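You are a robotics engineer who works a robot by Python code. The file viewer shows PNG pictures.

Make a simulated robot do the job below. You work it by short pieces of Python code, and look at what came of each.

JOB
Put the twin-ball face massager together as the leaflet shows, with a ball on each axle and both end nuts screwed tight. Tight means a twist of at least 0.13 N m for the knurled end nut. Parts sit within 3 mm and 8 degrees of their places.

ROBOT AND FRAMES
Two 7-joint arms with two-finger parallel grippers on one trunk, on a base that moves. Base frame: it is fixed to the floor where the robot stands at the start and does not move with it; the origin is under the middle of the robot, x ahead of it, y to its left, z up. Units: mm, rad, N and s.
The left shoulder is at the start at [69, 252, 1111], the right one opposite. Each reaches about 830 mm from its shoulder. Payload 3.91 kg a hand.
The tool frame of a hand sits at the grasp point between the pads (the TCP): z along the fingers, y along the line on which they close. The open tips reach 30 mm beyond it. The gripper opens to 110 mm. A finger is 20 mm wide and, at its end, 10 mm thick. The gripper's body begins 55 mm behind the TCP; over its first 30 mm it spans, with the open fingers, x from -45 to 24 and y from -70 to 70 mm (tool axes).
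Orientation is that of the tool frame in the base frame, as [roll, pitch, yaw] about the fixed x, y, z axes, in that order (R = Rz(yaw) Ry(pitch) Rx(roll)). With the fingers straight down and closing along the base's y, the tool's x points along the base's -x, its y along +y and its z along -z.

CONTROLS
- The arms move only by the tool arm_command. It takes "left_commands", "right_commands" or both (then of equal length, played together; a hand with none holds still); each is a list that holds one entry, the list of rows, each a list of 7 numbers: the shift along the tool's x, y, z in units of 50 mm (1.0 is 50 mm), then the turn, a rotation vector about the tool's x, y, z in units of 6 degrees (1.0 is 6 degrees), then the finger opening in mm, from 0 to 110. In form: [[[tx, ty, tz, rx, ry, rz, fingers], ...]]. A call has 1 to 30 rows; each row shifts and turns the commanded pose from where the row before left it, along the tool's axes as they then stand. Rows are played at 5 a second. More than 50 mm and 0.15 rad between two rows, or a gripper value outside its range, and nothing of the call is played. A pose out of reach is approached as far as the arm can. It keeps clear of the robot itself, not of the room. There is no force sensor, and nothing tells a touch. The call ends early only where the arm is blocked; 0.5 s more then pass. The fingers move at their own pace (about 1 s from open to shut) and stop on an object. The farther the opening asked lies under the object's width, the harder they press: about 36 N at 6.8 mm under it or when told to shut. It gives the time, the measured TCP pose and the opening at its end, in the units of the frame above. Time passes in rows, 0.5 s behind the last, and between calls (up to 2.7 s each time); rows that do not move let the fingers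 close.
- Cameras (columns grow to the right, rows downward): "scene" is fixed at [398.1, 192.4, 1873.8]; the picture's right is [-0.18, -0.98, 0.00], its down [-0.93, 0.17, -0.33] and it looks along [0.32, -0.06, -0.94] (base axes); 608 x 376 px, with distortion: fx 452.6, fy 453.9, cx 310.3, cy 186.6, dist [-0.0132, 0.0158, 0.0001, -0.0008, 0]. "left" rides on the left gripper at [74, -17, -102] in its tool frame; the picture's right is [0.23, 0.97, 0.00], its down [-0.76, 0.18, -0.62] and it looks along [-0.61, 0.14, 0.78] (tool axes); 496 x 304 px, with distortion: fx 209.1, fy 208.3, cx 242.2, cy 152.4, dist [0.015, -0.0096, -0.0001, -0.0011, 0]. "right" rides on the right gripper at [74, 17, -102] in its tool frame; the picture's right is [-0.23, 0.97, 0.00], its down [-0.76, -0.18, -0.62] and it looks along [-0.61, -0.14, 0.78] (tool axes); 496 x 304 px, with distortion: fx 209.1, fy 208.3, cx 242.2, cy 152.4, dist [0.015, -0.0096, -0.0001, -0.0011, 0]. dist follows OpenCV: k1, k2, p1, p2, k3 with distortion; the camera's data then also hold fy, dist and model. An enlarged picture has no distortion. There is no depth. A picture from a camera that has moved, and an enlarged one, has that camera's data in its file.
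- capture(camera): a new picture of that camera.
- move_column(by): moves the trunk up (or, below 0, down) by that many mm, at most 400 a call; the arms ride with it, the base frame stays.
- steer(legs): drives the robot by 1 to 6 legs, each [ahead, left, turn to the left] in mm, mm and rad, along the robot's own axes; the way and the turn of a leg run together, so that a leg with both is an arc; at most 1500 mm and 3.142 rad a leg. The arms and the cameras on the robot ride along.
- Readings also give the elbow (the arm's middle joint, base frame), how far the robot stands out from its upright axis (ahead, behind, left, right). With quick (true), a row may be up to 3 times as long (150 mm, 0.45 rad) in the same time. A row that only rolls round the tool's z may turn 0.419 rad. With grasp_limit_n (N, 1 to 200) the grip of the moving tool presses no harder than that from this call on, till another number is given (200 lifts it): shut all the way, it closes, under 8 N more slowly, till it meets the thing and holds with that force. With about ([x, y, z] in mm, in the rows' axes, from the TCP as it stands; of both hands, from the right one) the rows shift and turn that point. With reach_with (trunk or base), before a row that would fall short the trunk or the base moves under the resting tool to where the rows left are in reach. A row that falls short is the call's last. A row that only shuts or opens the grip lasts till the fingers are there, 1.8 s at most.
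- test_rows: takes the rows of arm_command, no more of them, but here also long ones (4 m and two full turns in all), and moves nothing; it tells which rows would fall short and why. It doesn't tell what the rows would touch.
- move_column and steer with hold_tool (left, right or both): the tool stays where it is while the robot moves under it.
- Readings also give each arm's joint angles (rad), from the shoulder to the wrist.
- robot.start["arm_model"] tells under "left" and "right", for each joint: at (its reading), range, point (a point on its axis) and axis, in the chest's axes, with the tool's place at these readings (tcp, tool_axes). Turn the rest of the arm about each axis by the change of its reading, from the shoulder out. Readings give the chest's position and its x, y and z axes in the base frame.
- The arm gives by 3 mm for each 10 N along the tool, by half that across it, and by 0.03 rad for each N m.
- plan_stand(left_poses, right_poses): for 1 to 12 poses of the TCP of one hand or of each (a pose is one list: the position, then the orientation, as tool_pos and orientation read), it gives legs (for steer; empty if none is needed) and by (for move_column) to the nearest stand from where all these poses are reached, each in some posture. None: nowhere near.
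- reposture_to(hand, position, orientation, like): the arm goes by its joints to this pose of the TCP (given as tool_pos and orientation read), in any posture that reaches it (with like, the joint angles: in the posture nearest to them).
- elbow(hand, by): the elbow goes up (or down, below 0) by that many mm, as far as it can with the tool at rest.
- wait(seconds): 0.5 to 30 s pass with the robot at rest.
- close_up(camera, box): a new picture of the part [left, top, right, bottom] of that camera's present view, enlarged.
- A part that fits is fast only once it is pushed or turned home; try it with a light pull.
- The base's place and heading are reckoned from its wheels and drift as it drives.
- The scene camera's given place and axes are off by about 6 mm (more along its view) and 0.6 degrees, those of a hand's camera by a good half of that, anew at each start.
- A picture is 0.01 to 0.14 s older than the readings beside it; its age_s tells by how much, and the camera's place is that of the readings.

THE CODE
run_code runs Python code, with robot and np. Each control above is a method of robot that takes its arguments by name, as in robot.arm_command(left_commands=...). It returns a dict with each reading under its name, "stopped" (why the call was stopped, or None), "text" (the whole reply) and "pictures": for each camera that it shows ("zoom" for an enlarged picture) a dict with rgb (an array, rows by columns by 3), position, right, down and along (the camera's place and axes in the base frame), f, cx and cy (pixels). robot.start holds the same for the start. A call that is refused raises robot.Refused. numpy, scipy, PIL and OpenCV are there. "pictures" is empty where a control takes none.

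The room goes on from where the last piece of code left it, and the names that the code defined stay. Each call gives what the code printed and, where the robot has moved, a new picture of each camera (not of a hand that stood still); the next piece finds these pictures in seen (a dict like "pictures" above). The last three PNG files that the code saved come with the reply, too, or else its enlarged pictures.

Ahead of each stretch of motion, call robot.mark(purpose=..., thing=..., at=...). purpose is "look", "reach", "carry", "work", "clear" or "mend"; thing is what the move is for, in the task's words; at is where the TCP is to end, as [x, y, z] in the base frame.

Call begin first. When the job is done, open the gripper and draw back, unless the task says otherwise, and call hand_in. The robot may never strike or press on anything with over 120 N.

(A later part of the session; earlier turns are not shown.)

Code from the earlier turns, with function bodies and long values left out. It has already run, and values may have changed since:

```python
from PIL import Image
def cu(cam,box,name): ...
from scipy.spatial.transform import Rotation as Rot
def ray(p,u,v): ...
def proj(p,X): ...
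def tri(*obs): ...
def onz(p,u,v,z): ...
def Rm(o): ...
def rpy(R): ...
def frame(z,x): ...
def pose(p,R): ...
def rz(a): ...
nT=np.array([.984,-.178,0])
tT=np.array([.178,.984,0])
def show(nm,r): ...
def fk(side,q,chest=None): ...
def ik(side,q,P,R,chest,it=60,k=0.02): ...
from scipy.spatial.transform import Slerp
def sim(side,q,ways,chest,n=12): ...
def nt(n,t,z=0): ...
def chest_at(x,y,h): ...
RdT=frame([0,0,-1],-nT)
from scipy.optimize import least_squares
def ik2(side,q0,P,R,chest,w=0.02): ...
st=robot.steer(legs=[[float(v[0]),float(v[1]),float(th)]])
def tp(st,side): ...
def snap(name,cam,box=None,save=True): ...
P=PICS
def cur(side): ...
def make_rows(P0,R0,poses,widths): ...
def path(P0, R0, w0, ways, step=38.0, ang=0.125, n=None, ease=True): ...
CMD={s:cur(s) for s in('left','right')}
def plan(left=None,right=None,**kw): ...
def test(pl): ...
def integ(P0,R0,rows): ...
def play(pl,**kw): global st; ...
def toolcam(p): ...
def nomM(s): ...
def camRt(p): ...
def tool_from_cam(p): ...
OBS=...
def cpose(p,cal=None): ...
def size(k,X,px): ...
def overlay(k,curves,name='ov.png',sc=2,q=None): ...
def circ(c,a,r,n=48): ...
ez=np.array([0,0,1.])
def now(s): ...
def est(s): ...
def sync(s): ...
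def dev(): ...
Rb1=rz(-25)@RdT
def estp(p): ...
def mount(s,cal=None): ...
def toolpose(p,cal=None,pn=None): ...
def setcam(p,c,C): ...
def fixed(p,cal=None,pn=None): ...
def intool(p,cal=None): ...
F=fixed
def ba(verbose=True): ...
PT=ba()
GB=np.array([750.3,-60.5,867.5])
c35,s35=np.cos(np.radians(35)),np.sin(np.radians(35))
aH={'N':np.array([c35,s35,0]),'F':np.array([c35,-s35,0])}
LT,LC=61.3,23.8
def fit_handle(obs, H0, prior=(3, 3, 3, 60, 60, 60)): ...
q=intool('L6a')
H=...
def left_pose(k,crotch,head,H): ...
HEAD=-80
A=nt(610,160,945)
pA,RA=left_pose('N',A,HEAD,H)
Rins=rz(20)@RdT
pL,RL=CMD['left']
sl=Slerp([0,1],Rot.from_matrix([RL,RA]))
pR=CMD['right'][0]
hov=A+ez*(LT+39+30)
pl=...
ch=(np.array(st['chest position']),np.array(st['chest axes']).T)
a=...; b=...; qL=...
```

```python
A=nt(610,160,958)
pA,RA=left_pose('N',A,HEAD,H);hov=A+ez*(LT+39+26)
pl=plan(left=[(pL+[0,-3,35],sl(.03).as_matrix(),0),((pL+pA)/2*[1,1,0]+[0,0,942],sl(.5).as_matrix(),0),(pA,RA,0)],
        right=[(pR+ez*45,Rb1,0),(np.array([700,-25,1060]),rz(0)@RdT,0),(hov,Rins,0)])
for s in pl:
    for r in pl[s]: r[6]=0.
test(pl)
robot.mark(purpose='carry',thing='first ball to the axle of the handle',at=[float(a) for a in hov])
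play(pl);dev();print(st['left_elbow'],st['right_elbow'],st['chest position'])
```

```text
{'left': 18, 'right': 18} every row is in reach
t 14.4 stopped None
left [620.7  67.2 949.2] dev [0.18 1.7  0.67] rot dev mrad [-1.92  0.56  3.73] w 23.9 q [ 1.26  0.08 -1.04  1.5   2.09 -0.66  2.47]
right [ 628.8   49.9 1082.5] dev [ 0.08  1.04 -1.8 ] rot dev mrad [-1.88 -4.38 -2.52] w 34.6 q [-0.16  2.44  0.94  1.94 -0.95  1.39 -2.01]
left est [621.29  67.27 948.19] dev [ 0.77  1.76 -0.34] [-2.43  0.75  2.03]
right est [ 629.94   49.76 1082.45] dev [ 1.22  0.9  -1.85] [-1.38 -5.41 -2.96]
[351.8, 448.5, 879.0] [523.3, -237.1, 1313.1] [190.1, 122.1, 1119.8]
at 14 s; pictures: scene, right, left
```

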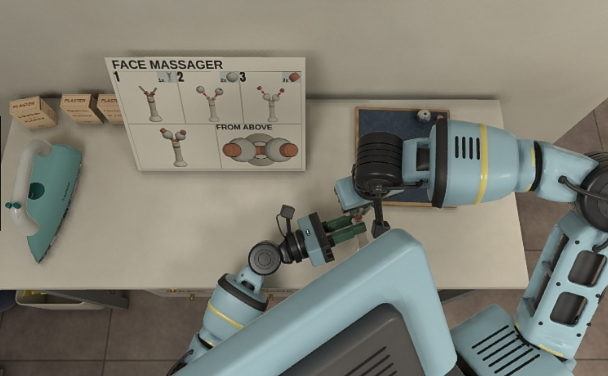

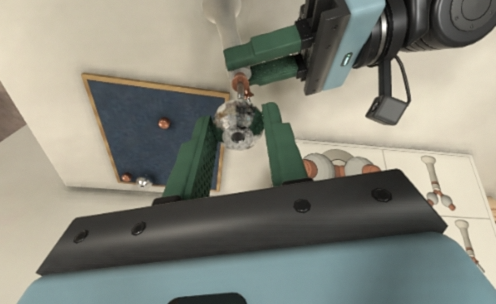

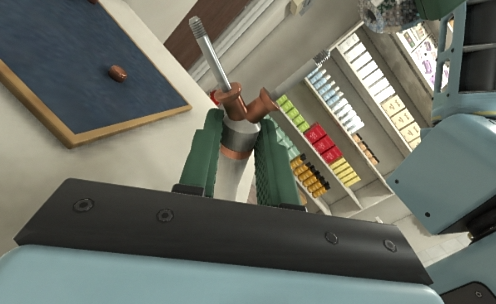

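```python
snap('L7a','left',[180,10,340,130]);snap('L7b','left',[295,0,425,80]);snap('R7b','right',[170,65,310,155]);
```

```text
at 14 s; pictures: L7a.png, L7b.png, R7b.png
```

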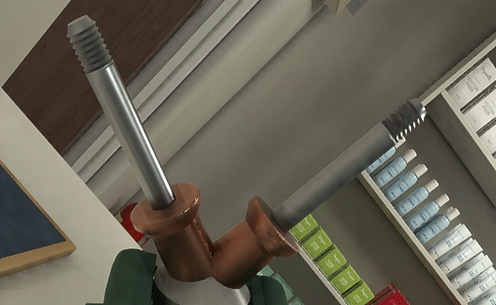

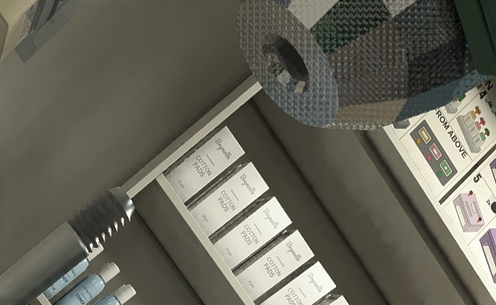

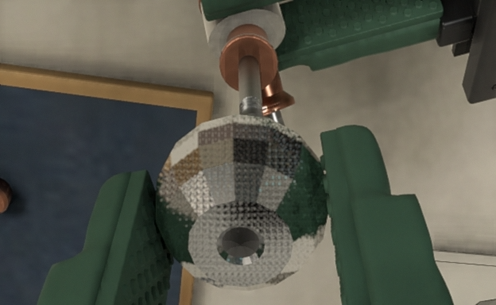

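```python
snap('R7c','right',[215,68,271,102]);snap('L7c','left',[345,0,401,34]);snap('R7d','right',[210,120,266,154]);
def W(side,X,R=False):
    p,Q=est(side);return Q@X if R else p+Q@X
tipw=W('left',H[0]+H[1]@aH['N']*LT);colw=W('left',H[0]+H[1]@aH['N']*LC)
bt=onz(intool('R7b'),240,245,9.5);print('ball top tool',bt);bb=W('right',bt+[0,0,30.2])
print(tipw,colw,bb)
for k in('R7c','L7c','L7b','R7d'):print(k,'tip',proj(F(k),tipw),'col',proj(F(k),colw),'ball bottom',proj(F(k),bb),'top',proj(F(k),W('right',bt)))
```

```text
ball top tool [ 0.68 -0.25  9.5 ]
[ 629.58   50.81 1018.99] [629.55  50.72 981.49] [ 629.53   49.35 1042.75]
R7c tip [226.24 288.97] col [227.76 139.37] ball bottom [206.99 412.72] top [201.11 616.85]
L7c tip [-159.13  456.15] col [-642.78  866.48] ball bottom [198.17 146.64] top [ 754.31 -321.45]
L7b tip [121.53 196.45] col [-86.18 372.67] ball bottom [274.98  63.52] top [ 513.82 -137.5 ]
R7d tip [ 270.62 -172.73] col [ 272.14 -322.55] ball bottom [251.34 -48.79] top [245.45 155.65]
at 14 s; pictures: R7c.png, L7c.png, R7d.png
```

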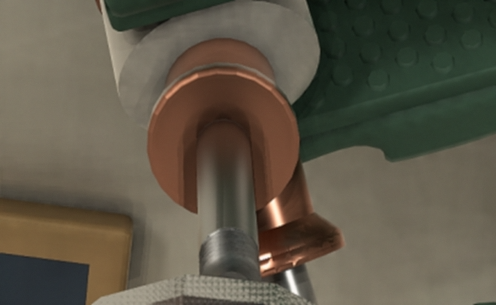

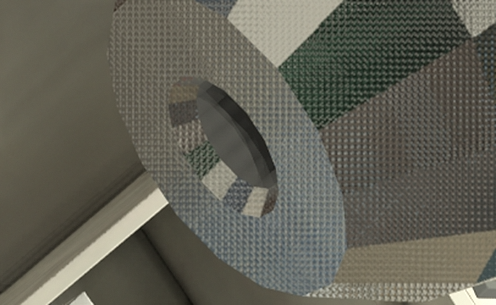

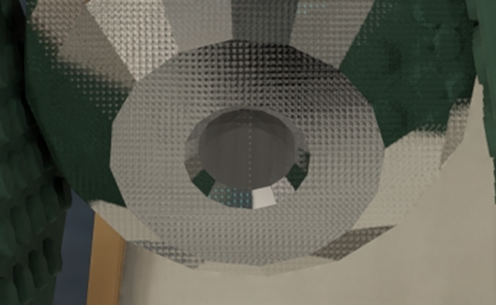

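```python
def fit_axis(obs,c0,a0,sa=0.02,sp=5):
    # obs: (pic, s along axis from reference point, uv, sigma mm[, 'line'])
    u=np.cross(a0,[.1,.9,.2]);u/=np.linalg.norm(u);v=np.cross(a0,u)
    def mk(x):
        a=a0+u*x[3]+v*x[4];return c0+x[:3],a/np.linalg.norm(a)
    Q={o[0]:F(o[0]) for o in obs}
    def res(x):
        c,a=mk(x);r=[]
        for o in obs:
            q=Q[o[0]];Y=c+a*o[1];e=(proj(q,Y)-o[2])*((Y-q['position'])@q['along'])/q['f']/o[3]
            if len(o)>4:
                d=proj(q,Y+a)-proj(q,Y);d/=np.linalg.norm(d);r.append(e[0]*d[1]-e[1]*d[0])
            else:r+=list(e)
        return np.r_[r,x[:3]/sp,x[3:]/sa]
    s=least_squares(res,np.zeros(5));c,a=mk(s.x);print(c,'axis',a*100,'res',s.fun.round(1));return c,a
tip,ta=fit_axis([('L7b',0,(125,198),.2),('L7a',0,(418,104),.2),('L7a',LC-LT,(277,227),.5),('R7c',LC-LT,(224,140),.3),('R7c',-3,(229.5,265),.2,'line')],tipw,ez)
bb,ba_=fit_axis([('L7c',0,(222,146),.15),('R7d',30.2,(248,158),.15)],bb,ez,sa=0.01)
print(tip-bb)
overlay('L7c',[circ(bb,ba_,4.6),circ(bb,ba_,9.8)],'o1.png');overlay('R7d',[circ(bb+ba_*30.2,ba_,4.6),circ(bb+ba_*30.2,ba_,9.8)],'o2.png')
overlay('R7b',[circ(bb+ba_*15.1,ba_,18),circ(bb+ba_*15.1,bb+ba_*15.1-F('R7b')['position'],18),[tip,tip-ta*37.5]],'o3.png')
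```

```text
[ 629.48   51.16 1019.06] axis [ 0.14  1.78 99.98] res [-1.4 -0.9  0.9  1.2  0.9 -1.8  0.6 -0.5 -0.1 -0.   0.1  0.   0.  -0.9]
[ 628.75   49.62 1043.64] axis [  0.48   0.02 100.  ] res [-0.  -0.3 -0.  -0.3 -0.2  0.1  0.2 -0.5 -0.1]
[  0.73   1.55 -24.58]
at 14 s; pictures: o1.png, o2.png, o3.png
```

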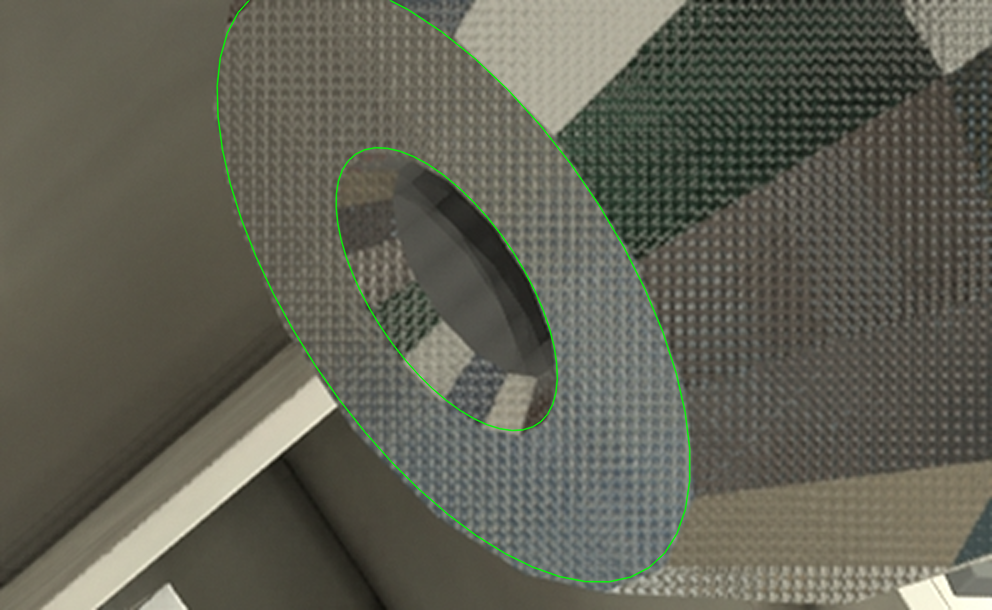

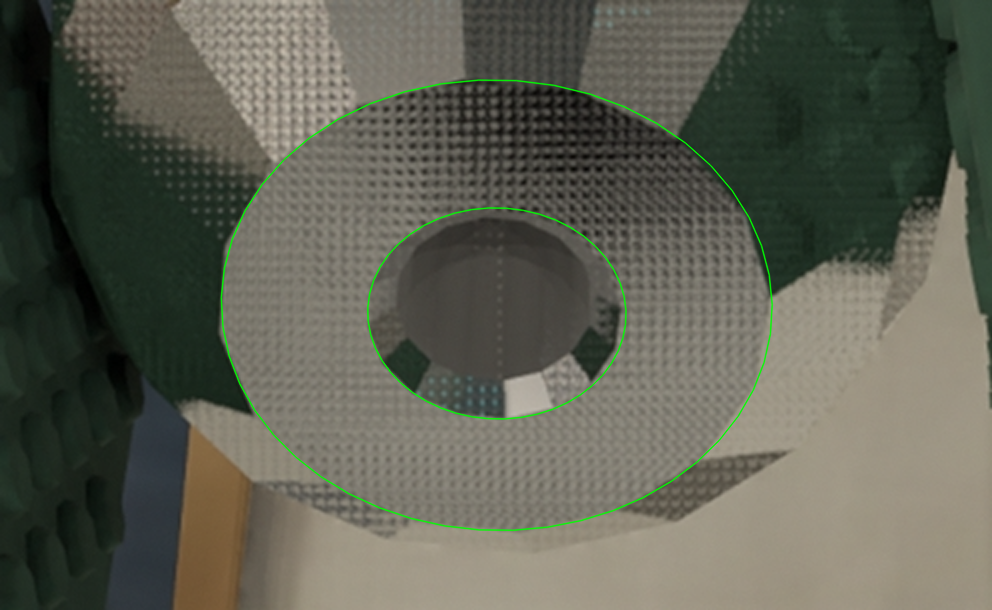

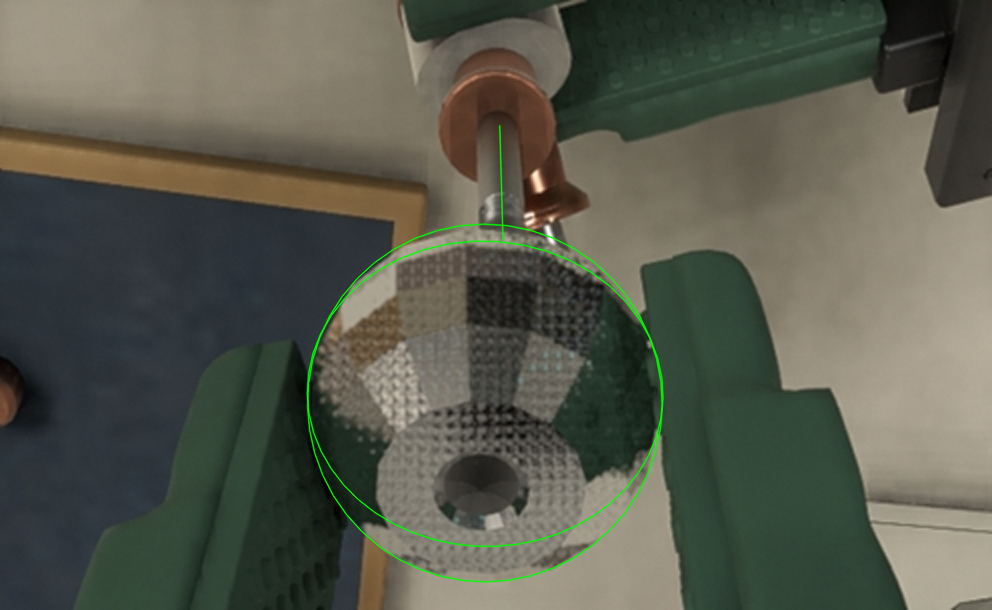

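```python
def align(side,c,a,c2,a2):
    sync(side);p,R=CMD[side];v=np.cross(a,a2);Rw=Rot.from_rotvec(v/max(np.linalg.norm(v),1e-9)*np.arctan2(np.linalg.norm(v),a@a2)).as_matrix()
    return c2+Rw@(p-c),Rw@R
pr,Rr_=est('right');BALL=(Rr_.T@(bb-pr),Rr_.T@ba_);print(BALL)
ta2=ta*0.8+ez*0.2;ta2/=np.linalg.norm(ta2)
T=align('right',bb,ba_,tip+ta2*2.5,ta2)
pl=plan(right=[(*T,0)],step=9)
robot.mark(purpose='carry',thing='first ball onto the axle',at=[float(a) for a in T[0]])
play(pl);dev()
snap('L8','left',[295,10,385,80]);snap('R8','right',[190,70,290,155]);
print('pred',proj(F('L8'),W('right',BALL[0])),proj(F('L8'),tip))
```

```text
(array([ 1.39,  0.14, 38.8 ]), array([-0.01, -0.  , -1.  ]))
t 15.6 stopped None
left [620.6  67.2 949. ] dev [0.08 1.7  0.47] rot dev mrad [-1.12  1.86  0.37] w 23.9 q [ 1.27  0.08 -1.04  1.5   2.09 -0.66  2.47]
right [ 630.4   51.5 1060.3] dev [-0.13 -0.39 -0.06] rot dev mrad [ 3.42 -1.09 -0.69] w 34.6 q [-0.24  2.42  0.99  1.97 -1.03  1.39 -1.96]
left est [621.2   67.26 948.02] dev [ 0.68  1.75 -0.51] [-1.4   1.44 -0.  ]
right est [ 630.24   51.29 1060.86] dev [-0.28 -0.6   0.5 ] [ 3.85 -0.33 -1.88]
pred [215.71 162.33] [194.01 178.87]
at 16 s; pictures: scene, right, L8.png, R8.png
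```

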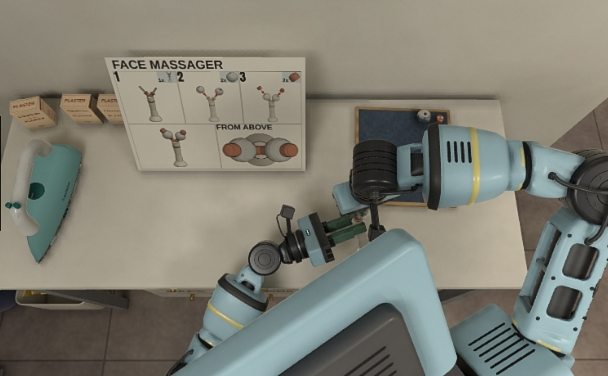

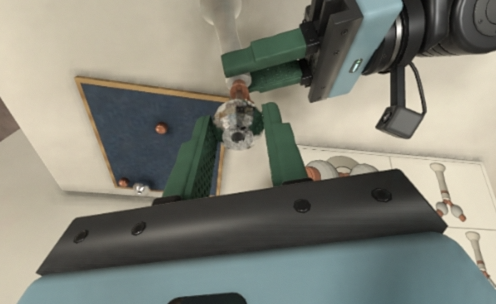

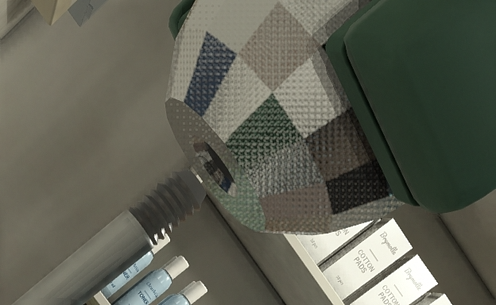

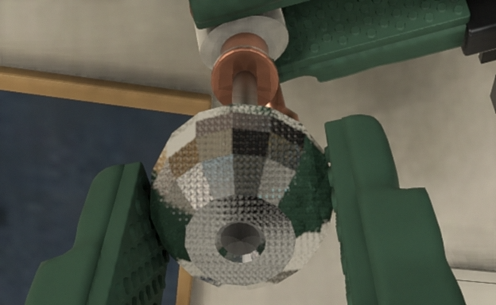

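```python
tip,ta=fit_axis([('L8',0,(195,181),.2),('L7a',LC-LT,(277,227),.5),('R8',LC-LT,(245,72),.3),('R8',-22,(246,100),.2,'line')],tip,ta,sa=0.007)
bb,ba_=fit_axis([('L8',0,(214,166),.15),('R8',30.2,(240,243),.15)],W('right',BALL[0]),W('right',BALL[1],True),sa=0.005)
print(tip-bb)
```

```text
[ 629.01   51.23 1018.85] axis [ 1.14  1.88 99.98] res [-0.2  1.4  1.7 -0.3  0.6  2.2 -0.4 -0.1  0.  -0.  -1.4 -0.3]
[ 629.13   50.64 1021.79] axis [ 0.65  0.99 99.99] res [-0.2 -1.3  0.  -1.4 -0.  -0.  -0.1 -1.1 -0. ]
[-0.13  0.59 -2.94]
at 16 s; pictures: none, as the robot has not moved
```

```python
ta2=np.array([.006,.016,1]);ta2/=np.linalg.norm(ta2)
T1=align('right',bb,ba_,tip+ta2*0.5,ta2);T2=(T1[0]-ta2*13,T1[1])
pl={'right':make_rows(*CMD['right'],[T1,(T1[0]-ta2*3.5,T1[1]),(T1[0]-ta2*8,T1[1]),T2],[0]*4)}
robot.mark(purpose='work',thing='slide the first ball down its axle',at=[float(a) for a in T2[0]])
play(pl);dev()
snap('L9','left',[180,10,380,135]);snap('R9','right',[190,70,290,155]);
```

```text
t 16.9 stopped None
left [620.4  67.6 948.9] dev [-0.12  2.1   0.37] rot dev mrad [-2.72 -0.73  2.09] w 23.9 q [ 1.26  0.08 -1.04  1.5   2.09 -0.66  2.47]
right [ 629.3   51.9 1044.2] dev [-0.72 -0.02 -1.22] rot dev mrad [-2.58  0.41  0.08] w 34.6 q [-0.26  2.43  0.97  1.99 -1.05  1.36 -1.94]
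left est [620.96  67.63 947.86] dev [ 0.44  2.13 -0.67] [-2.85 -0.61  0.7 ]
right est [ 628.77   52.4  1044.26] dev [-1.25  0.48 -1.16] [-2.6   0.57 -0.37]
at 17 s; pictures: scene, right, L9.png, R9.png
```

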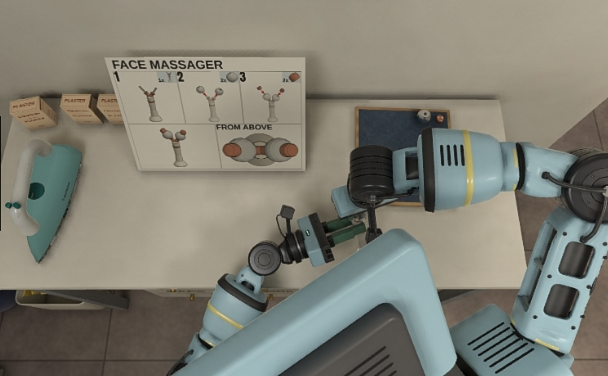

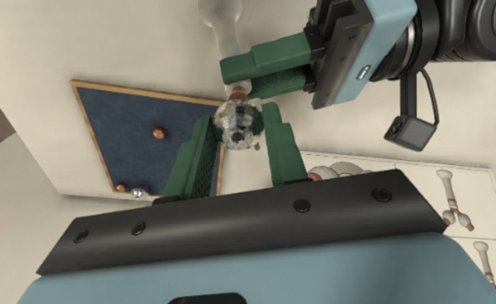

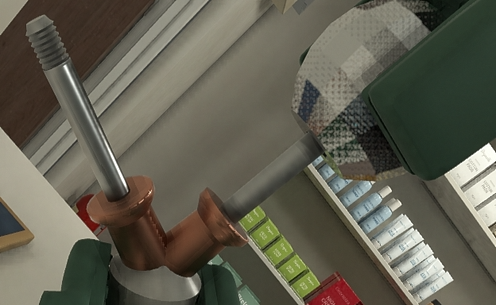

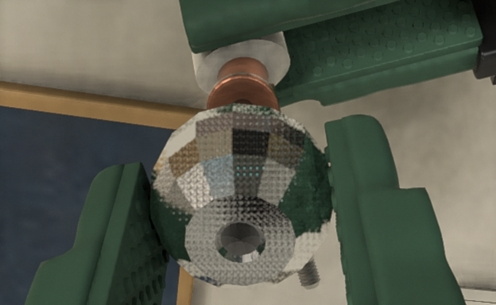

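```python
sync('right');p,R=CMD['right'];bz=W('right',BALL[0]);rem=(bz-(tip-ta2*(LT-LC)))@ta2;print(rem)
pl={'right':make_rows(p,R,[(p-ta2*d+[0.3,-0.3,0],R) for d in(6,13,19,rem-1,rem+0.8)],[0]*5)}
robot.mark(purpose='work',thing='slide the first ball down its axle',at=[float(a) for a in p-ta2*rem])
play(pl);dev()
snap('L10','left',[215,30,345,135]);snap('R10','right',[190,70,290,155]);
```

```text
24.109651157544338
t 18.1 stopped None
left [620.6  67.  948.9] dev [0.08 1.5  0.37] rot dev mrad [ 0.6  -1.8   0.18] w 23.9 q [ 1.27  0.08 -1.04  1.5   2.09 -0.66  2.47]
right [ 629.8   49.6 1020.8] dev [ 0.88 -2.1   1.45] rot dev mrad [-0.31  1.8   2.46] w 34.6 q [-0.3   2.43  0.94  2.02 -1.1   1.31 -1.92]
left est [621.39  67.15 948.22] dev [ 0.87  1.64 -0.31] [ 0.57 -0.92  0.09]
right est [ 629.68   50.39 1020.72] dev [ 0.76 -1.31  1.37] [-0.41  0.87  1.2 ]
at 18 s; pictures: scene, right, L10.png, R10.png
```

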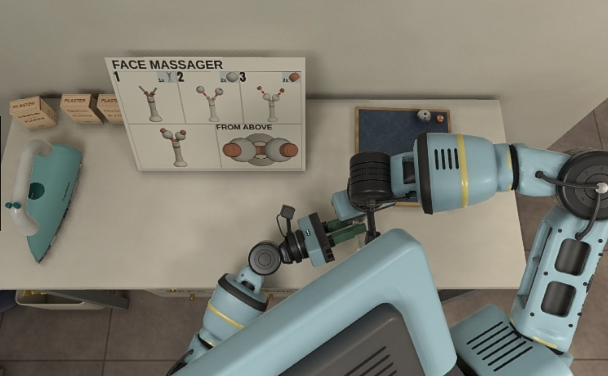

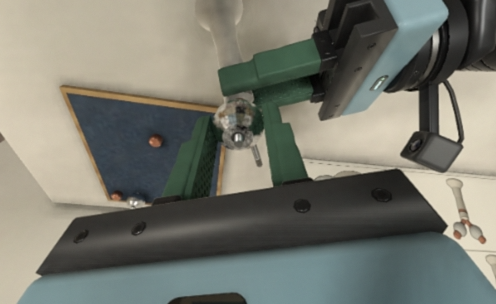

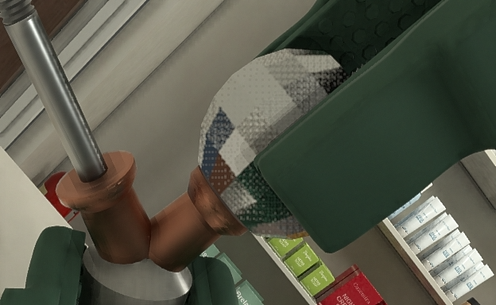

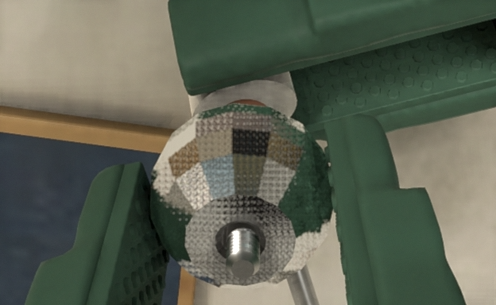

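```python
g=snap('Sg','scene',[300,150,410,260]);snap('Rw','right',[20,130,170,240]);
Image.fromarray(P['R0']['rgb'][60:200,150:260]).resize((660,840),Image.LANCZOS).save('r0w.png')
for u,v in[(355,232),(370,227)]:
    X=onz(F('R0'),u/2,v/2,0);print('wall foot',X,X@nT,X@tT)
for u,v in[(499,99),(400,99),(320,98),(529,287)]:
    X=onz(F('S0'),u,v,819.5);print('table',X,X@nT,X@tT)
b2=onz(F('zb2'),244,168,860);print(b2,b2@nT,PT['nut2']@nT)
```

```text
wall foot [ 908.28 -750.28    0.  ] 1027.3013713536998 -576.5964829998202
wall foot [ 901.32 -693.07    0.  ] 1010.2638065972925 -521.5499893359237
table [ 932.59 -418.46  819.5 ] 992.149619157594 -245.7621573081385
table [ 976.24 -153.78  819.5 ] 987.9958932300518 22.446951346548072
table [1014.51   58.5   819.5 ] 987.8676915708888 238.14620795109468
table [ 441.01 -335.52  819.5 ] 493.6742980771931 -251.65081875625035
[ 901.66 -194.2   860.  ] 921.8041947591504 921.1617918938719
at 18 s; pictures: Sg.png, Rw.png, r0w.png
```

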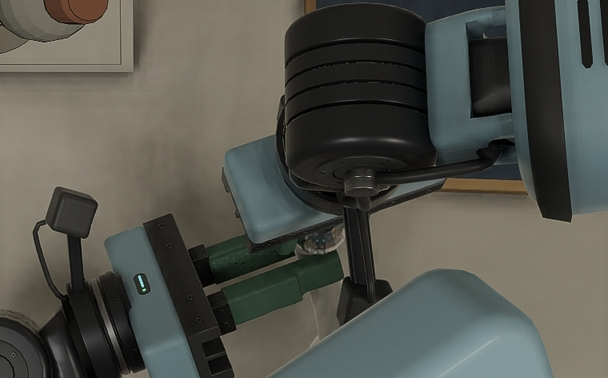

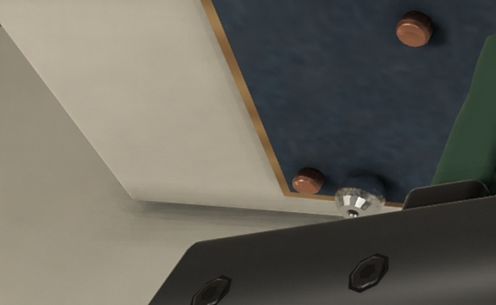

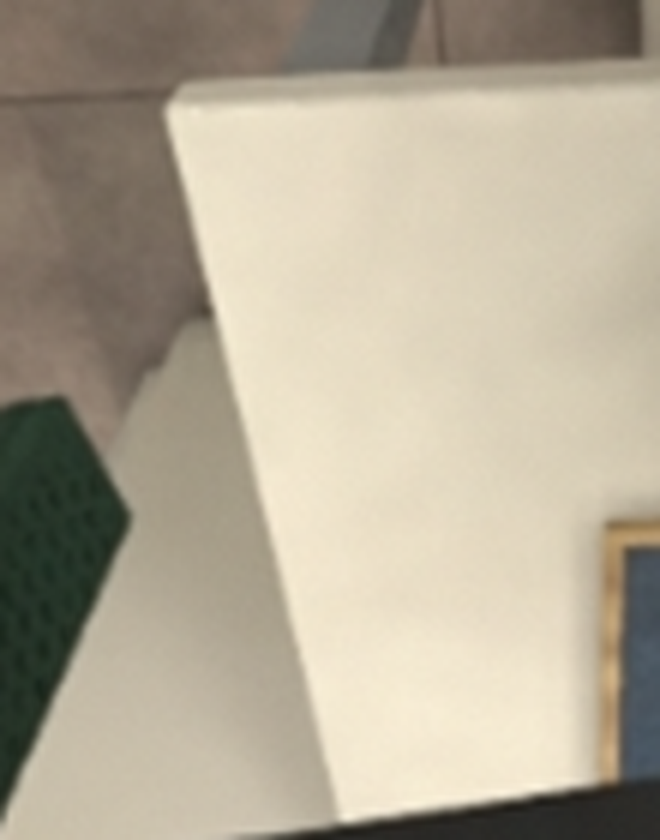

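```python
LP={}
def inleft(k,lk):
    # right/scene picture k expressed in the left tool frame, as read with left picture lk
    q=F(k);p,R=toolpose(P[lk]);C=np.column_stack([q['right'],q['down'],q['along']]);return setcam(q,R.T@(q['position']-p),R.T@C)
q=intool('L7a')
obs=[(q,aH['F']*LT,(80,23),.2),(q,aH['N']*LT,(418,104),.2),(q,aH['F']*LC,(161,204),.5),(q,aH['N']*LC,(277,227),.5),
(inleft('R7c','L7a'),aH['N']*LC,(224,140),.7),(inleft('R8','L8'),aH['N']*LC,(245,72),.7),(inleft('R10','L10'),aH['N']*LT,(244,268),.7),(inleft('R9','L9'),aH['F']*LT,(311,284),.8)]
H=fit_handle(obs,H,prior=(2,2,2,25,25,30))
pF,RF=left_pose('F',A,HEAD,H)
Rb2=rz(-38)@RdT
G2=np.array([b2[0],b2[1],867.5])
sync('left');sync('right');p,R=CMD['right']
rr=make_rows(p,R,[(p,R),(p,R)],[44,52])+path(p,R,52,[(p+ta2*48,R,52),(np.array([760,-70,1040]),rz(-8)@RdT,52),(G2+[-4,1,60],rz(-36)@RdT,52),(G2+ez*36,Rb2,52)],step=40)
k0=5;n=len(rr)-k0
pL,RL=CMD['left'];cr=pL+RL@H[0];sl=Slerp([0,1],Rot.from_matrix([RL,RF]))
wts=np.ones(n);wts[0]=wts[-1]=.55;us=np.cumsum(wts)/wts.sum()
rl=make_rows(pL,RL,[(pL,RL)]*k0+[((cr+(A-cr)*u)-sl(u).as_matrix()@H[0],sl(u).as_matrix()) for u in us],[0]*len(rr))
print(len(rr),np.abs(np.array(rl)[:,3:6]).max())
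pl={'left':rl,'right':rr};test(pl)
test({'right':rr+make_rows(G2+ez*36,Rb2,[(G2,Rb2)],[50])})
```

```text
res [-0.8  0.1 -0.3  1.2  1.9 -0.   0.7 -1.7  0.5 -0.2  0.4  2.  -0.6  0.4  0.2  1.   0.7 -0.   0.   0.1 -0.4 -0.2 -0.1]
crotch [ 9.37  0.31 18.67] rot deg [ 6.72 -1.14 -0.24] tips [array([59.68, 34.96, 23.76]), array([ 59.47, -34.87,  15.53])]
16 1.1475885627475275
{'left': 16, 'right': 16} every row is in reach
{'right': 17} every row is in reach
at 18 s; pictures: scene
```

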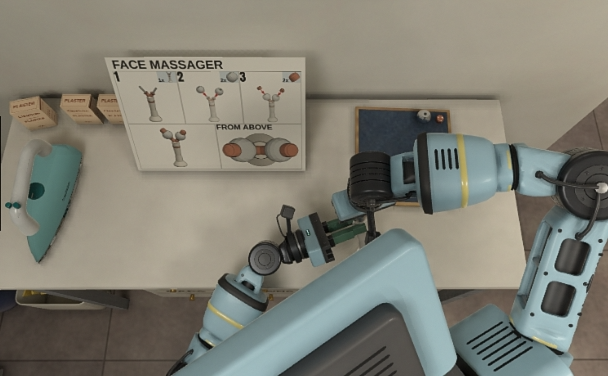

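```python
sync('right');p,R=CMD['right']
robot.mark(purpose='clear',thing='first ball',at=[float(a) for a in p+ta2*46])
play({'right':make_rows(p,R,[(p,R),(p+ta2*2,R),(p+ta2*22,R),(p+ta2*46,R)],[46,52,52,52])})
snap('L11','left',[215,30,345,135])
sync('right');p,R=CMD['right']
rr=path(p,R,52,[(np.array([760,-70,1045]),rz(-8)@RdT,52),(G2+[-4,1,60],rz(-36)@RdT,52),(G2+ez*36,Rb2,52)],step=40)
k0=1;n=len(rr)-k0
wts=np.ones(n);wts[0]=wts[-1]=.55;us=np.cumsum(wts)/wts.sum()
rl=make_rows(pL,RL,[(pL,RL)]*k0+[((cr+(A-cr)*u)-sl(u).as_matrix()@H[0],sl(u).as_matrix()) for u in us],[0]*len(rr))
print(len(rr),np.abs(np.array(rl)[:,3:6]).max())
robot.mark(purpose='reach',thing='second ball',at=[float(a) for a in G2+ez*36])
play({'left':rl,'right':rr});dev()
snap('L12','left',[170,5,350,130]);snap('R12','right',[170,60,310,165]);
```

```text
t 19.6 stopped None
left [620.6  67.2 948.8] dev [-0.79  0.05  0.58] rot dev mrad [-1.98  3.73  1.27] w 23.9 q [ 1.26  0.08 -1.04  1.5   2.09 -0.66  2.47]
right [ 629.3   50.5 1066.4] dev [-0.66 -0.63 -0.31] rot dev mrad [0.1  0.93 0.26] w 51.6 q [-0.23  2.43  0.98  1.97 -1.01  1.4  -1.97]
12 1.1475885627475275
t 22.5 stopped None
left [631.5  68.1 952. ] dev [ 0.53 -0.48  0.53] rot dev mrad [-3.15  1.61  1.18] w 23.9 q [ 1.28  0.04 -0.97  1.5   1.81 -0.77  1.5 ]
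right [ 901.8 -193.3  902. ] dev [ 0.14  0.9  -1.5 ] rot dev mrad [ 4.48 -3.49  5.59] w 51.6 q [-0.82  2.41  0.78  0.73 -0.96  1.31 -2.13]
left est [631.73  68.09 951.7 ] dev [ 0.76 -0.48  0.22] [-2.54  0.11  0.23]
right est [ 902.02 -192.99  901.67] dev [ 0.36  1.21 -1.83] [ 3.36 -2.9   4.83]
at 22 s; pictures: scene, right, left, L11.png, L12.png, R12.png
```

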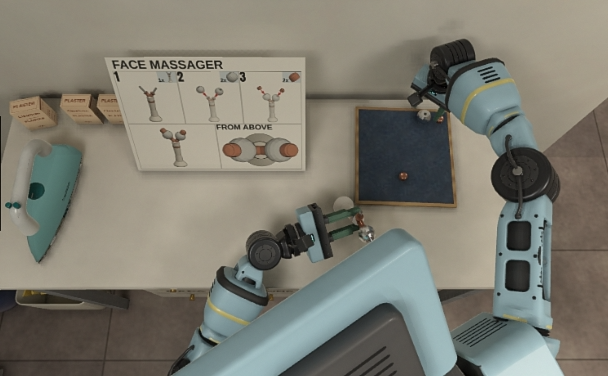

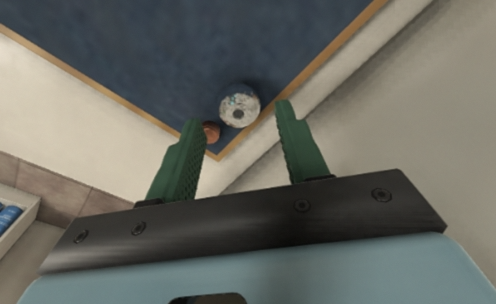

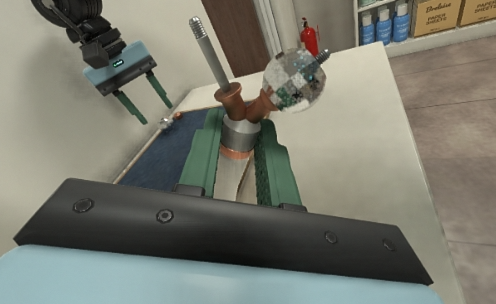

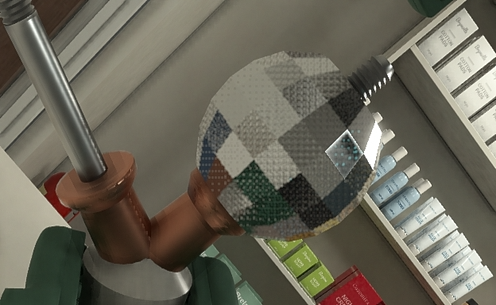

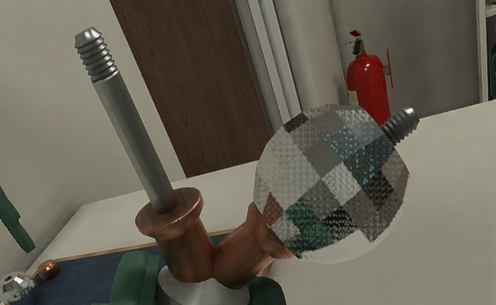

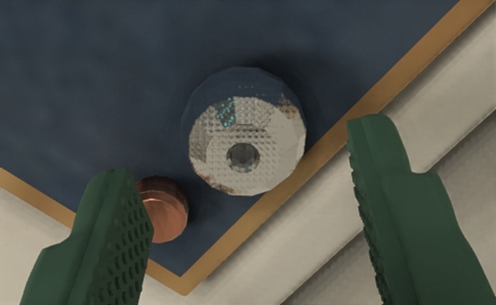

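```python
snap('L12b','left',[145,100,200,140])
OBS['ball2']={'zb2':(244,168),'R12':(242,157),'Rw':(352,214)};OBS['tFR']['R12']=(180,278);OBS['tFR']['Rw']=(291,192);OBS['ball1b']['R5b']=(231,168);OBS['nut1']['Rw']=(413,33);OBS['nut2']['Rw']=(307,185)
PT=ba()
pr,Rr_=est('right');print('in tool',Rr_.T@(PT['ball2']-pr),Rr_.T@(PT['nut2']-pr),onz(F('R12'),242,157,859.5))
```

```text
cost 25.9580234560234 238
{'left': array([ 1.9 , -3.56,  1.15, -1.99,  0.46, -0.42]), 'right': array([ 2.47, -1.52,  0.8 , -7.01, -0.14, -0.21]), 'scene': array([  0.55,   0.21, -13.28,  10.11,  -1.49, -13.14]), 'drift': array([ 0.6 , -0.74,  9.35])} [ 9.73  0.64 29.74]
tipN [631.33 204.89 821.59] [0.46 0.51 1.16]
tipF [699.89 193.13 830.61] [0.6  0.57 1.51]
colN [656.91 231.89 828.44] [0.52 0.69 1.4 ]
colF [683.41 226.16 833.75] [0.58 0.69 1.45]
nut1 [ 752.35 -105.26  841.71] [0.41 0.52 1.09]
ball1 [834.59 -41.53 859.96] [2.16 1.05 5.13]
nut2 [ 893.59 -236.97  840.58] [0.85 1.13 1.58]
tNR [ 664.55 -212.05  830.17] [1.39 1.17 2.82]
tNL [710.52  15.93 831.36] [3.69 1.62 9.54]
tFL [957.98 -34.37 831.12] [3.34 0.87 3.87]
tFR [ 911.88 -262.99  830.63] [0.85 1.2  1.63]
ball1b [750.37 -60.65 858.75] [0.39 0.51 1.2 ]
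ball2 [ 900.87 -193.02  862.02] [0.93 1.07 2.11]
[('tipF', 'R1h', array([0.8, 1.4])), ('colN', 'z2', array([-1.6,  0.2])), ('colN', 'L1h', array([-1.2,  0.4])), ('colF', 'L1h', array([1.1, 0.9])), ('colF', 'R1h', array([-1.2, -0.2])), ('colF', 'L3a', array([ 1.1, -0. ])), ('nut1', 'R1t', array([0. , 0.9])), ('nut1', 'Rw', array([-0.8,  0.6])), ('nut2', 'Rw', array([-1.1,  0.9])), ('tNL', 'R1t', array([ 0.9, -0.4])), ('tFL', 'R1t', array([0.6, 0.8])), ('tFR', 'z3', array([-1.9, -0.2])), ('ball2', 'Rw', array([ 0.8, -0.1]))]
in tool [ 0.72 -1.05 39.64] [-27.06 -35.97  60.92] [ 901.55 -194.06  859.5 ]
at 22 s; pictures: L12b.png
```

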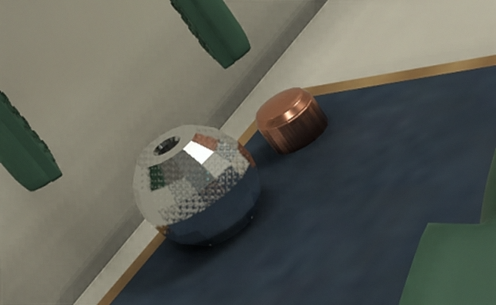

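```python
OBS['ball2']['L12b']=(166,146);OBS['nut2']['L12b']=(283,103)
PT=ba(False)
t2=onz(F('R12'),242,157,PT['ball2'][2]);G2=t2+ez*8;print(G2)
sync('right')
pl=plan(right=[(G2,Rb2,46)],step=16)
robot.mark(purpose='reach',thing='second ball',at=[float(a) for a in G2])
play(pl);dev()
snap('R13','right',[180,85,305,180]);snap('L13b','left',[145,100,200,140]);
```

```text
cost 29.28757869095969 248
{'left': array([ 2.08, -3.69,  1.  , -3.3 , -0.71, -0.52]), 'right': array([ 2.53, -1.48,  0.61, -7.15, -0.64,  0.52]), 'scene': array([  0.19,   0.12, -12.9 ,  10.1 ,  -1.07, -12.48]), 'drift': array([ 0.35, -0.5 ,  9.36])} [ 9.74  0.67 29.66]
tipN [631.42 204.84 821.96] [0.44 0.5  1.05]
tipF [699.82 193.   831.16] [0.59 0.54 1.34]
colN [656.98 231.77 828.86] [0.51 0.66 1.28]
colF [683.42 226.01 834.22] [0.58 0.66 1.32]
nut1 [ 752.16 -105.26  841.92] [0.4  0.51 1.01]
ball1 [834.49 -41.64 860.11] [2.16 1.05 5.1 ]
nut2 [ 892.9  -236.85  841.29] [0.79 1.04 1.25]
tNR [ 664.32 -212.01  830.37] [1.37 1.16 2.8 ]
tNL [710.47  15.89 831.53] [3.69 1.62 9.53]
tFL [957.62 -34.56 831.62] [3.33 0.86 3.82]
tFR [ 911.5  -263.02  830.97] [0.85 1.16 1.44]
ball1b [750.24 -60.6  859.01] [0.38 0.5  1.14]
ball2 [ 901.62 -193.75  860.25] [0.72 0.83 1.23]
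[ 901.48 -193.68  868.25]
t 23.7 stopped None
left [632.4  67.9 952. ] dev [ 1.43 -0.68  0.53] rot dev mrad [-3.47  0.5   2.  ] w 23.9 q [ 1.28  0.04 -0.97  1.5   1.81 -0.77  1.5 ]
right [ 901.3 -194.1  870.6] dev [-0.18 -0.42  2.35] rot dev mrad [-1.89 -0.89 -0.41] w 45.4 q [-0.89  2.43  0.78  0.71 -0.95  1.26 -2.13]
left est [632.25  67.93 951.42] dev [ 1.28 -0.65 -0.06] [-2.94  0.72  0.7 ]
right est [ 901.39 -193.54  870.71] dev [-0.09  0.14  2.47] [-2.74 -0.28  0.42]
at 24 s; pictures: scene, right, R13.png, L13b.png
```

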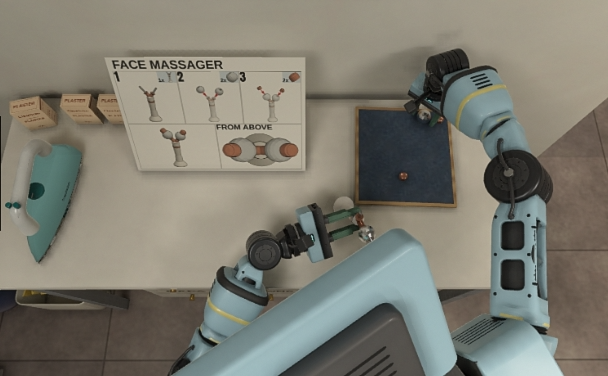

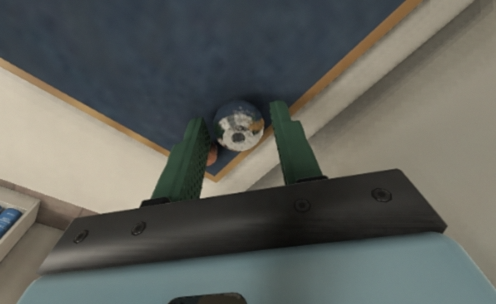

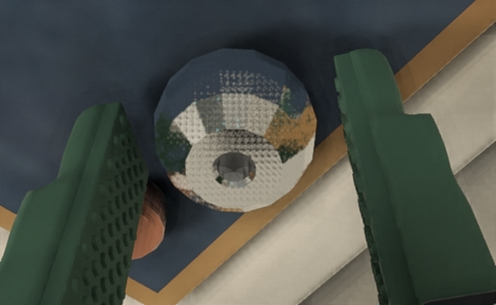

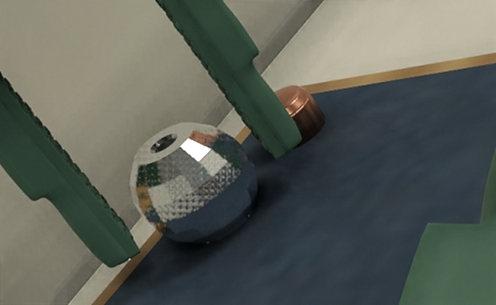

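```python
robot.mark(purpose='reach',thing='second ball',at=[float(a) for a in G2])
play({'right':[[0,0,2/50,0,0,0,42.],[0,0,0,0,0,0,0.]]},grasp_limit_n=16);dev()
snap('R14','right',[195,90,285,160]);snap('L14b','left',[145,100,200,140]);
print(onz(intool('R14'),240,205,9))
```

```text
t 24.8 stopped None
left [632.4  67.9 952. ] dev [ 1.43 -0.68  0.53] rot dev mrad [-3.47  0.5   2.  ] w 23.9 q [ 1.28  0.04 -0.97  1.5   1.81 -0.77  1.5 ]
right [ 902.6 -192.6  869.1] dev [1.12 1.08 2.85] rot dev mrad [-1.89 -0.89 -0.41] w 32.9 q [-0.89  2.43  0.78  0.7  -0.94  1.26 -2.14]
left est [632.25  67.93 951.42] dev [ 1.28 -0.65 -0.06] [-2.94  0.72  0.7 ]
right est [ 901.87 -192.28  868.75] dev [0.39 1.4  2.5 ] [-3.6  -1.09  0.3 ]
[1.12 0.19 9.  ]
at 25 s; pictures: scene, right, R14.png, L14b.png
```

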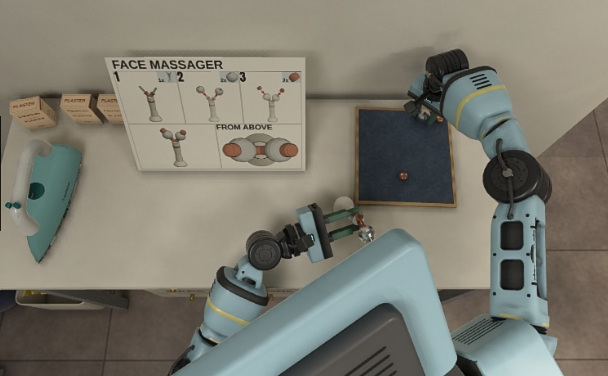

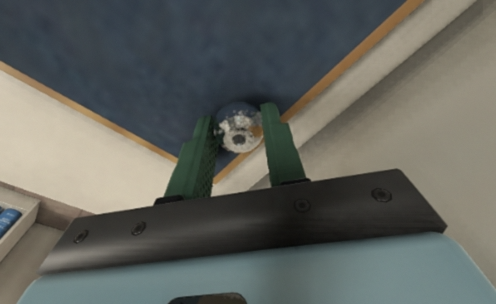

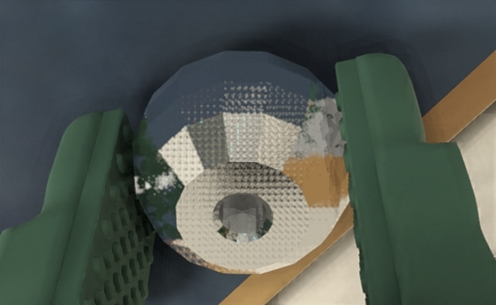

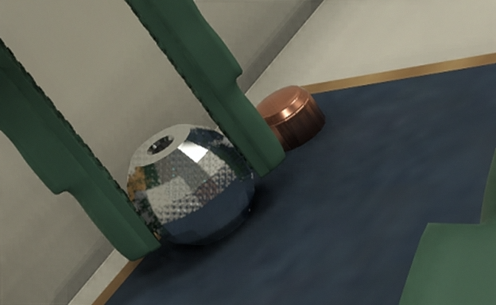

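```python
bt=onz(intool('R14'),243,217,8.7);print(bt)
BALL=(bt+[0,0,30.2],np.array([0,0,-1.]))
tip=W('left',H[0]+H[1]@aH['F']*LT);ta=W('left',H[1]@aH['F'],True);print(tip,ta)
hov=tip+ez*8-Rins@BALL[0]
sync('right');p,R=CMD['right']
pl=plan(right=[(p+[-4,2,36],R,0),(np.array([740,-45,1055]),rz(0)@RdT,0),(hov+[8,-6,28],rz(18)@RdT,0),(hov,Rins,0)],step=38)
for r in pl['right']:r[6]=0.
test(pl)
robot.mark(purpose='carry',thing='second ball to the second axle',at=[float(a) for a in hov])
play(pl);dev()
snap('L15','left',[150,0,250,62]);snap('R15','right',[190,70,290,155]);snap('L15a','left',[180,10,340,130])
```

```text
[-0.85  0.16  8.7 ]
[ 630.06   48.41 1019.3 ] [0. 0. 1.]
{'right': 14} every row is in reach
t 28.0 stopped None
left [632.7  67.6 951.8] dev [ 1.73 -0.98  0.33] rot dev mrad [-2.28  2.86 -0.45] w 23.9 q [ 1.29  0.05 -0.99  1.5   1.84 -0.75  1.49]
right [ 630.7   48.8 1067.4] dev [1.45 0.7  1.2 ] rot dev mrad [ 1.24  2.24 -3.52] w 32.9 q [-0.24  2.41  0.99  1.96 -1.01  1.4  -1.98]
left est [632.32  67.68 951.21] dev [ 1.36 -0.89 -0.27] [-1.7   3.07 -0.33]
right est [ 631.04   48.78 1067.19] dev [1.8  0.68 0.99] [ 1.    1.27 -4.39]
at 28 s; pictures: scene, right, L15.png, R15.png, L15a.png
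```

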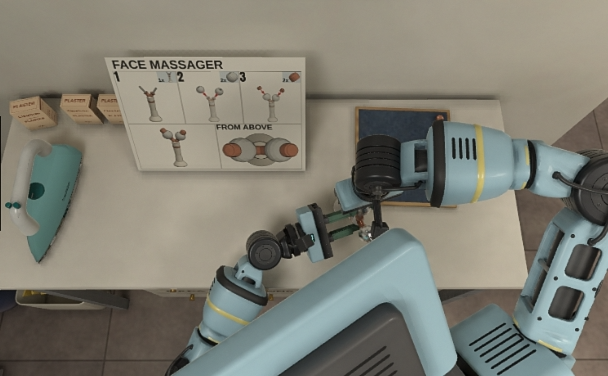

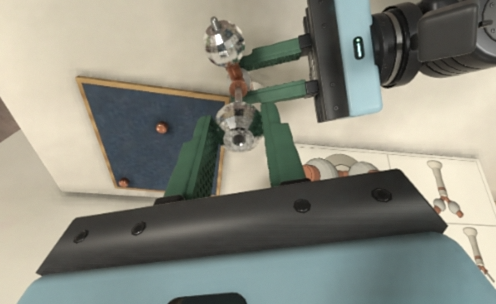

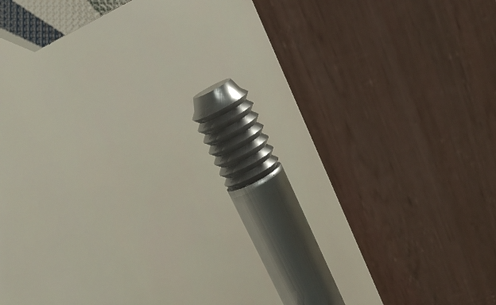

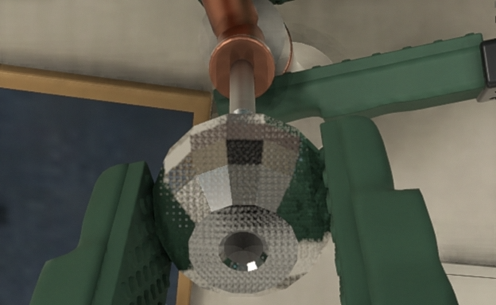

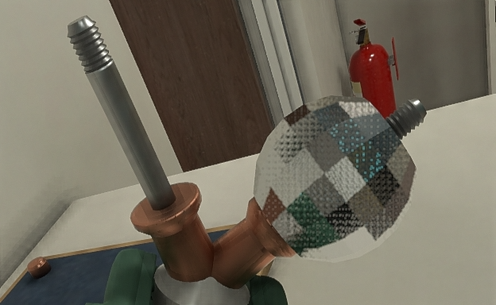

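```python
tip,ta=fit_axis([('L15',0,(213,86),.2),('L15a',LC-LT,(161,204),.5),('R15',LC-LT,(242,64),.3),('R15',-15,(242,108),.2,'line')],tip,ez,sa=0.01)
bt=onz(intool('R15'),243,251,8.6);print(bt);BALL=(bt+[0.3,0,30.2],np.array([-.01,0,-1.]))
bb=W('right',BALL[0]);ba_=W('right',BALL[1],True);print(bb,tip-bb)
print('pitch',[np.linalg.norm(proj(F('L15'),tip-ta*2)-proj(F('L15'),tip-ta*(2+5*k))) for k in(1,1.25,1.5)])
ta2=ta/np.linalg.norm(ta)
T=align('right',bb,ba_,tip+ta2*2.2,ta2)
pl=plan(right=[(*T,0)],step=5)
robot.mark(purpose='carry',thing='second ball onto the axle',at=[float(a) for a in T[0]])
play(pl);dev()
snap('L16','left',[150,0,250,62]);snap('R16','right',[190,70,290,155]);
print('pred',proj(F('L16'),W('right',BALL[0])),proj(F('L16'),tip))
```

```text
[ 629.78   48.33 1019.59] axis [ 1.83  0.24 99.98] res [ 1.3  0.1  3.2 -1.4  1.   3.4  0.4 -0.1 -0.   0.1 -1.8 -0.4]
[-0.9  0.   8.6]
[ 631.59   48.92 1028.39] [-1.81 -0.59 -8.8 ]
pitch [np.float64(61.04900794122546), np.float64(75.73298045490895), np.float64(90.19607923380154)]
t 28.8 stopped None
left [632.4  67.9 952. ] dev [ 1.43 -0.68  0.53] rot dev mrad [-3.47  0.5   1.  ] w 23.9 q [ 1.29  0.05 -0.99  1.5   1.84 -0.75  1.49]
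right [ 629.2   48.2 1060.6] dev [-0.35 -0.06  0.01] rot dev mrad [4.65 2.39 0.82] w 32.9 q [-0.24  2.41  0.98  1.98 -1.01  1.38 -1.97]
left est [632.1   67.93 951.42] dev [ 1.13 -0.64 -0.06] [-2.33  1.63  0.44]
right est [ 629.3    47.74 1061.04] dev [-0.25 -0.53  0.45] [ 3.87  1.02 -0.96]
pred [203.89  56.1 ] [215.17  89.46]
at 29 s; pictures: scene, right, L16.png, R16.png
```

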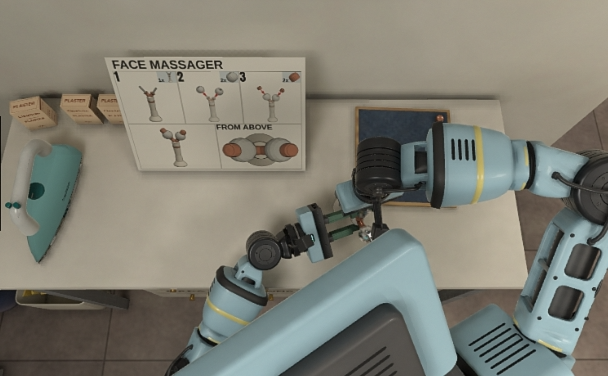

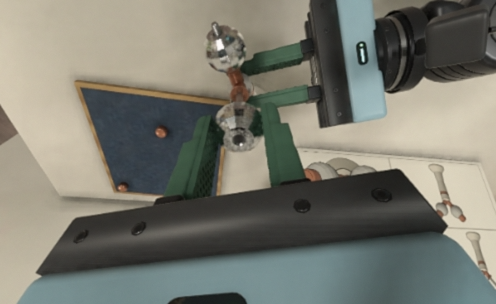

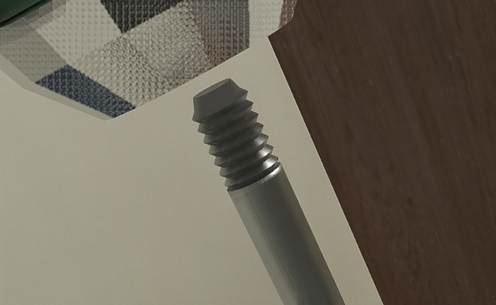

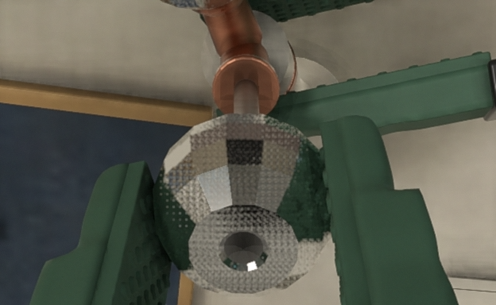

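```python
tip,ta=fit_axis([('L16',0,(213,86),.2),('L16',-8.5,(255,179),.2,'line'),('L16',-16,(305,290),.2,'line'),('R16',LC-LT,(246,85),.3),('R16',-22,(247,110),.2,'line')],tip,ez,sa=0.01)
bb=W('right',BALL[0]);ba_=W('right',BALL[1],True);print(bb,ba_,tip-bb)
overlay('L16',[circ(bb,ba_,9.8),circ(bb,ba_,4.6),[tip+ta*3,tip-ta*20],circ(bb+ba_*15.1,bb+ba_*15.1-F('L16')['position'],18)],'o1.png')
overlay('R16',[circ(bb+ba_*30.2,ba_,9.8),circ(bb+ba_*15.1,bb+ba_*15.1-F('R16')['position'],18),[tip,tip-ta*37.5],circ(tip-ta*37.5,ta,7.5)],'o2.png')
```

```text
[ 630.     48.39 1019.8 ] axis [ 1.24  0.31 99.99] res [-0.5  1.  -0.6 -2.5  1.1  3.   0.2  0.   0.   0.  -1.2 -0.4]
[ 629.53   47.96 1022.24] [ 0.02 -0.    1.  ] [ 0.47  0.43 -2.44]
at 29 s; pictures: o1.png, o2.png
```

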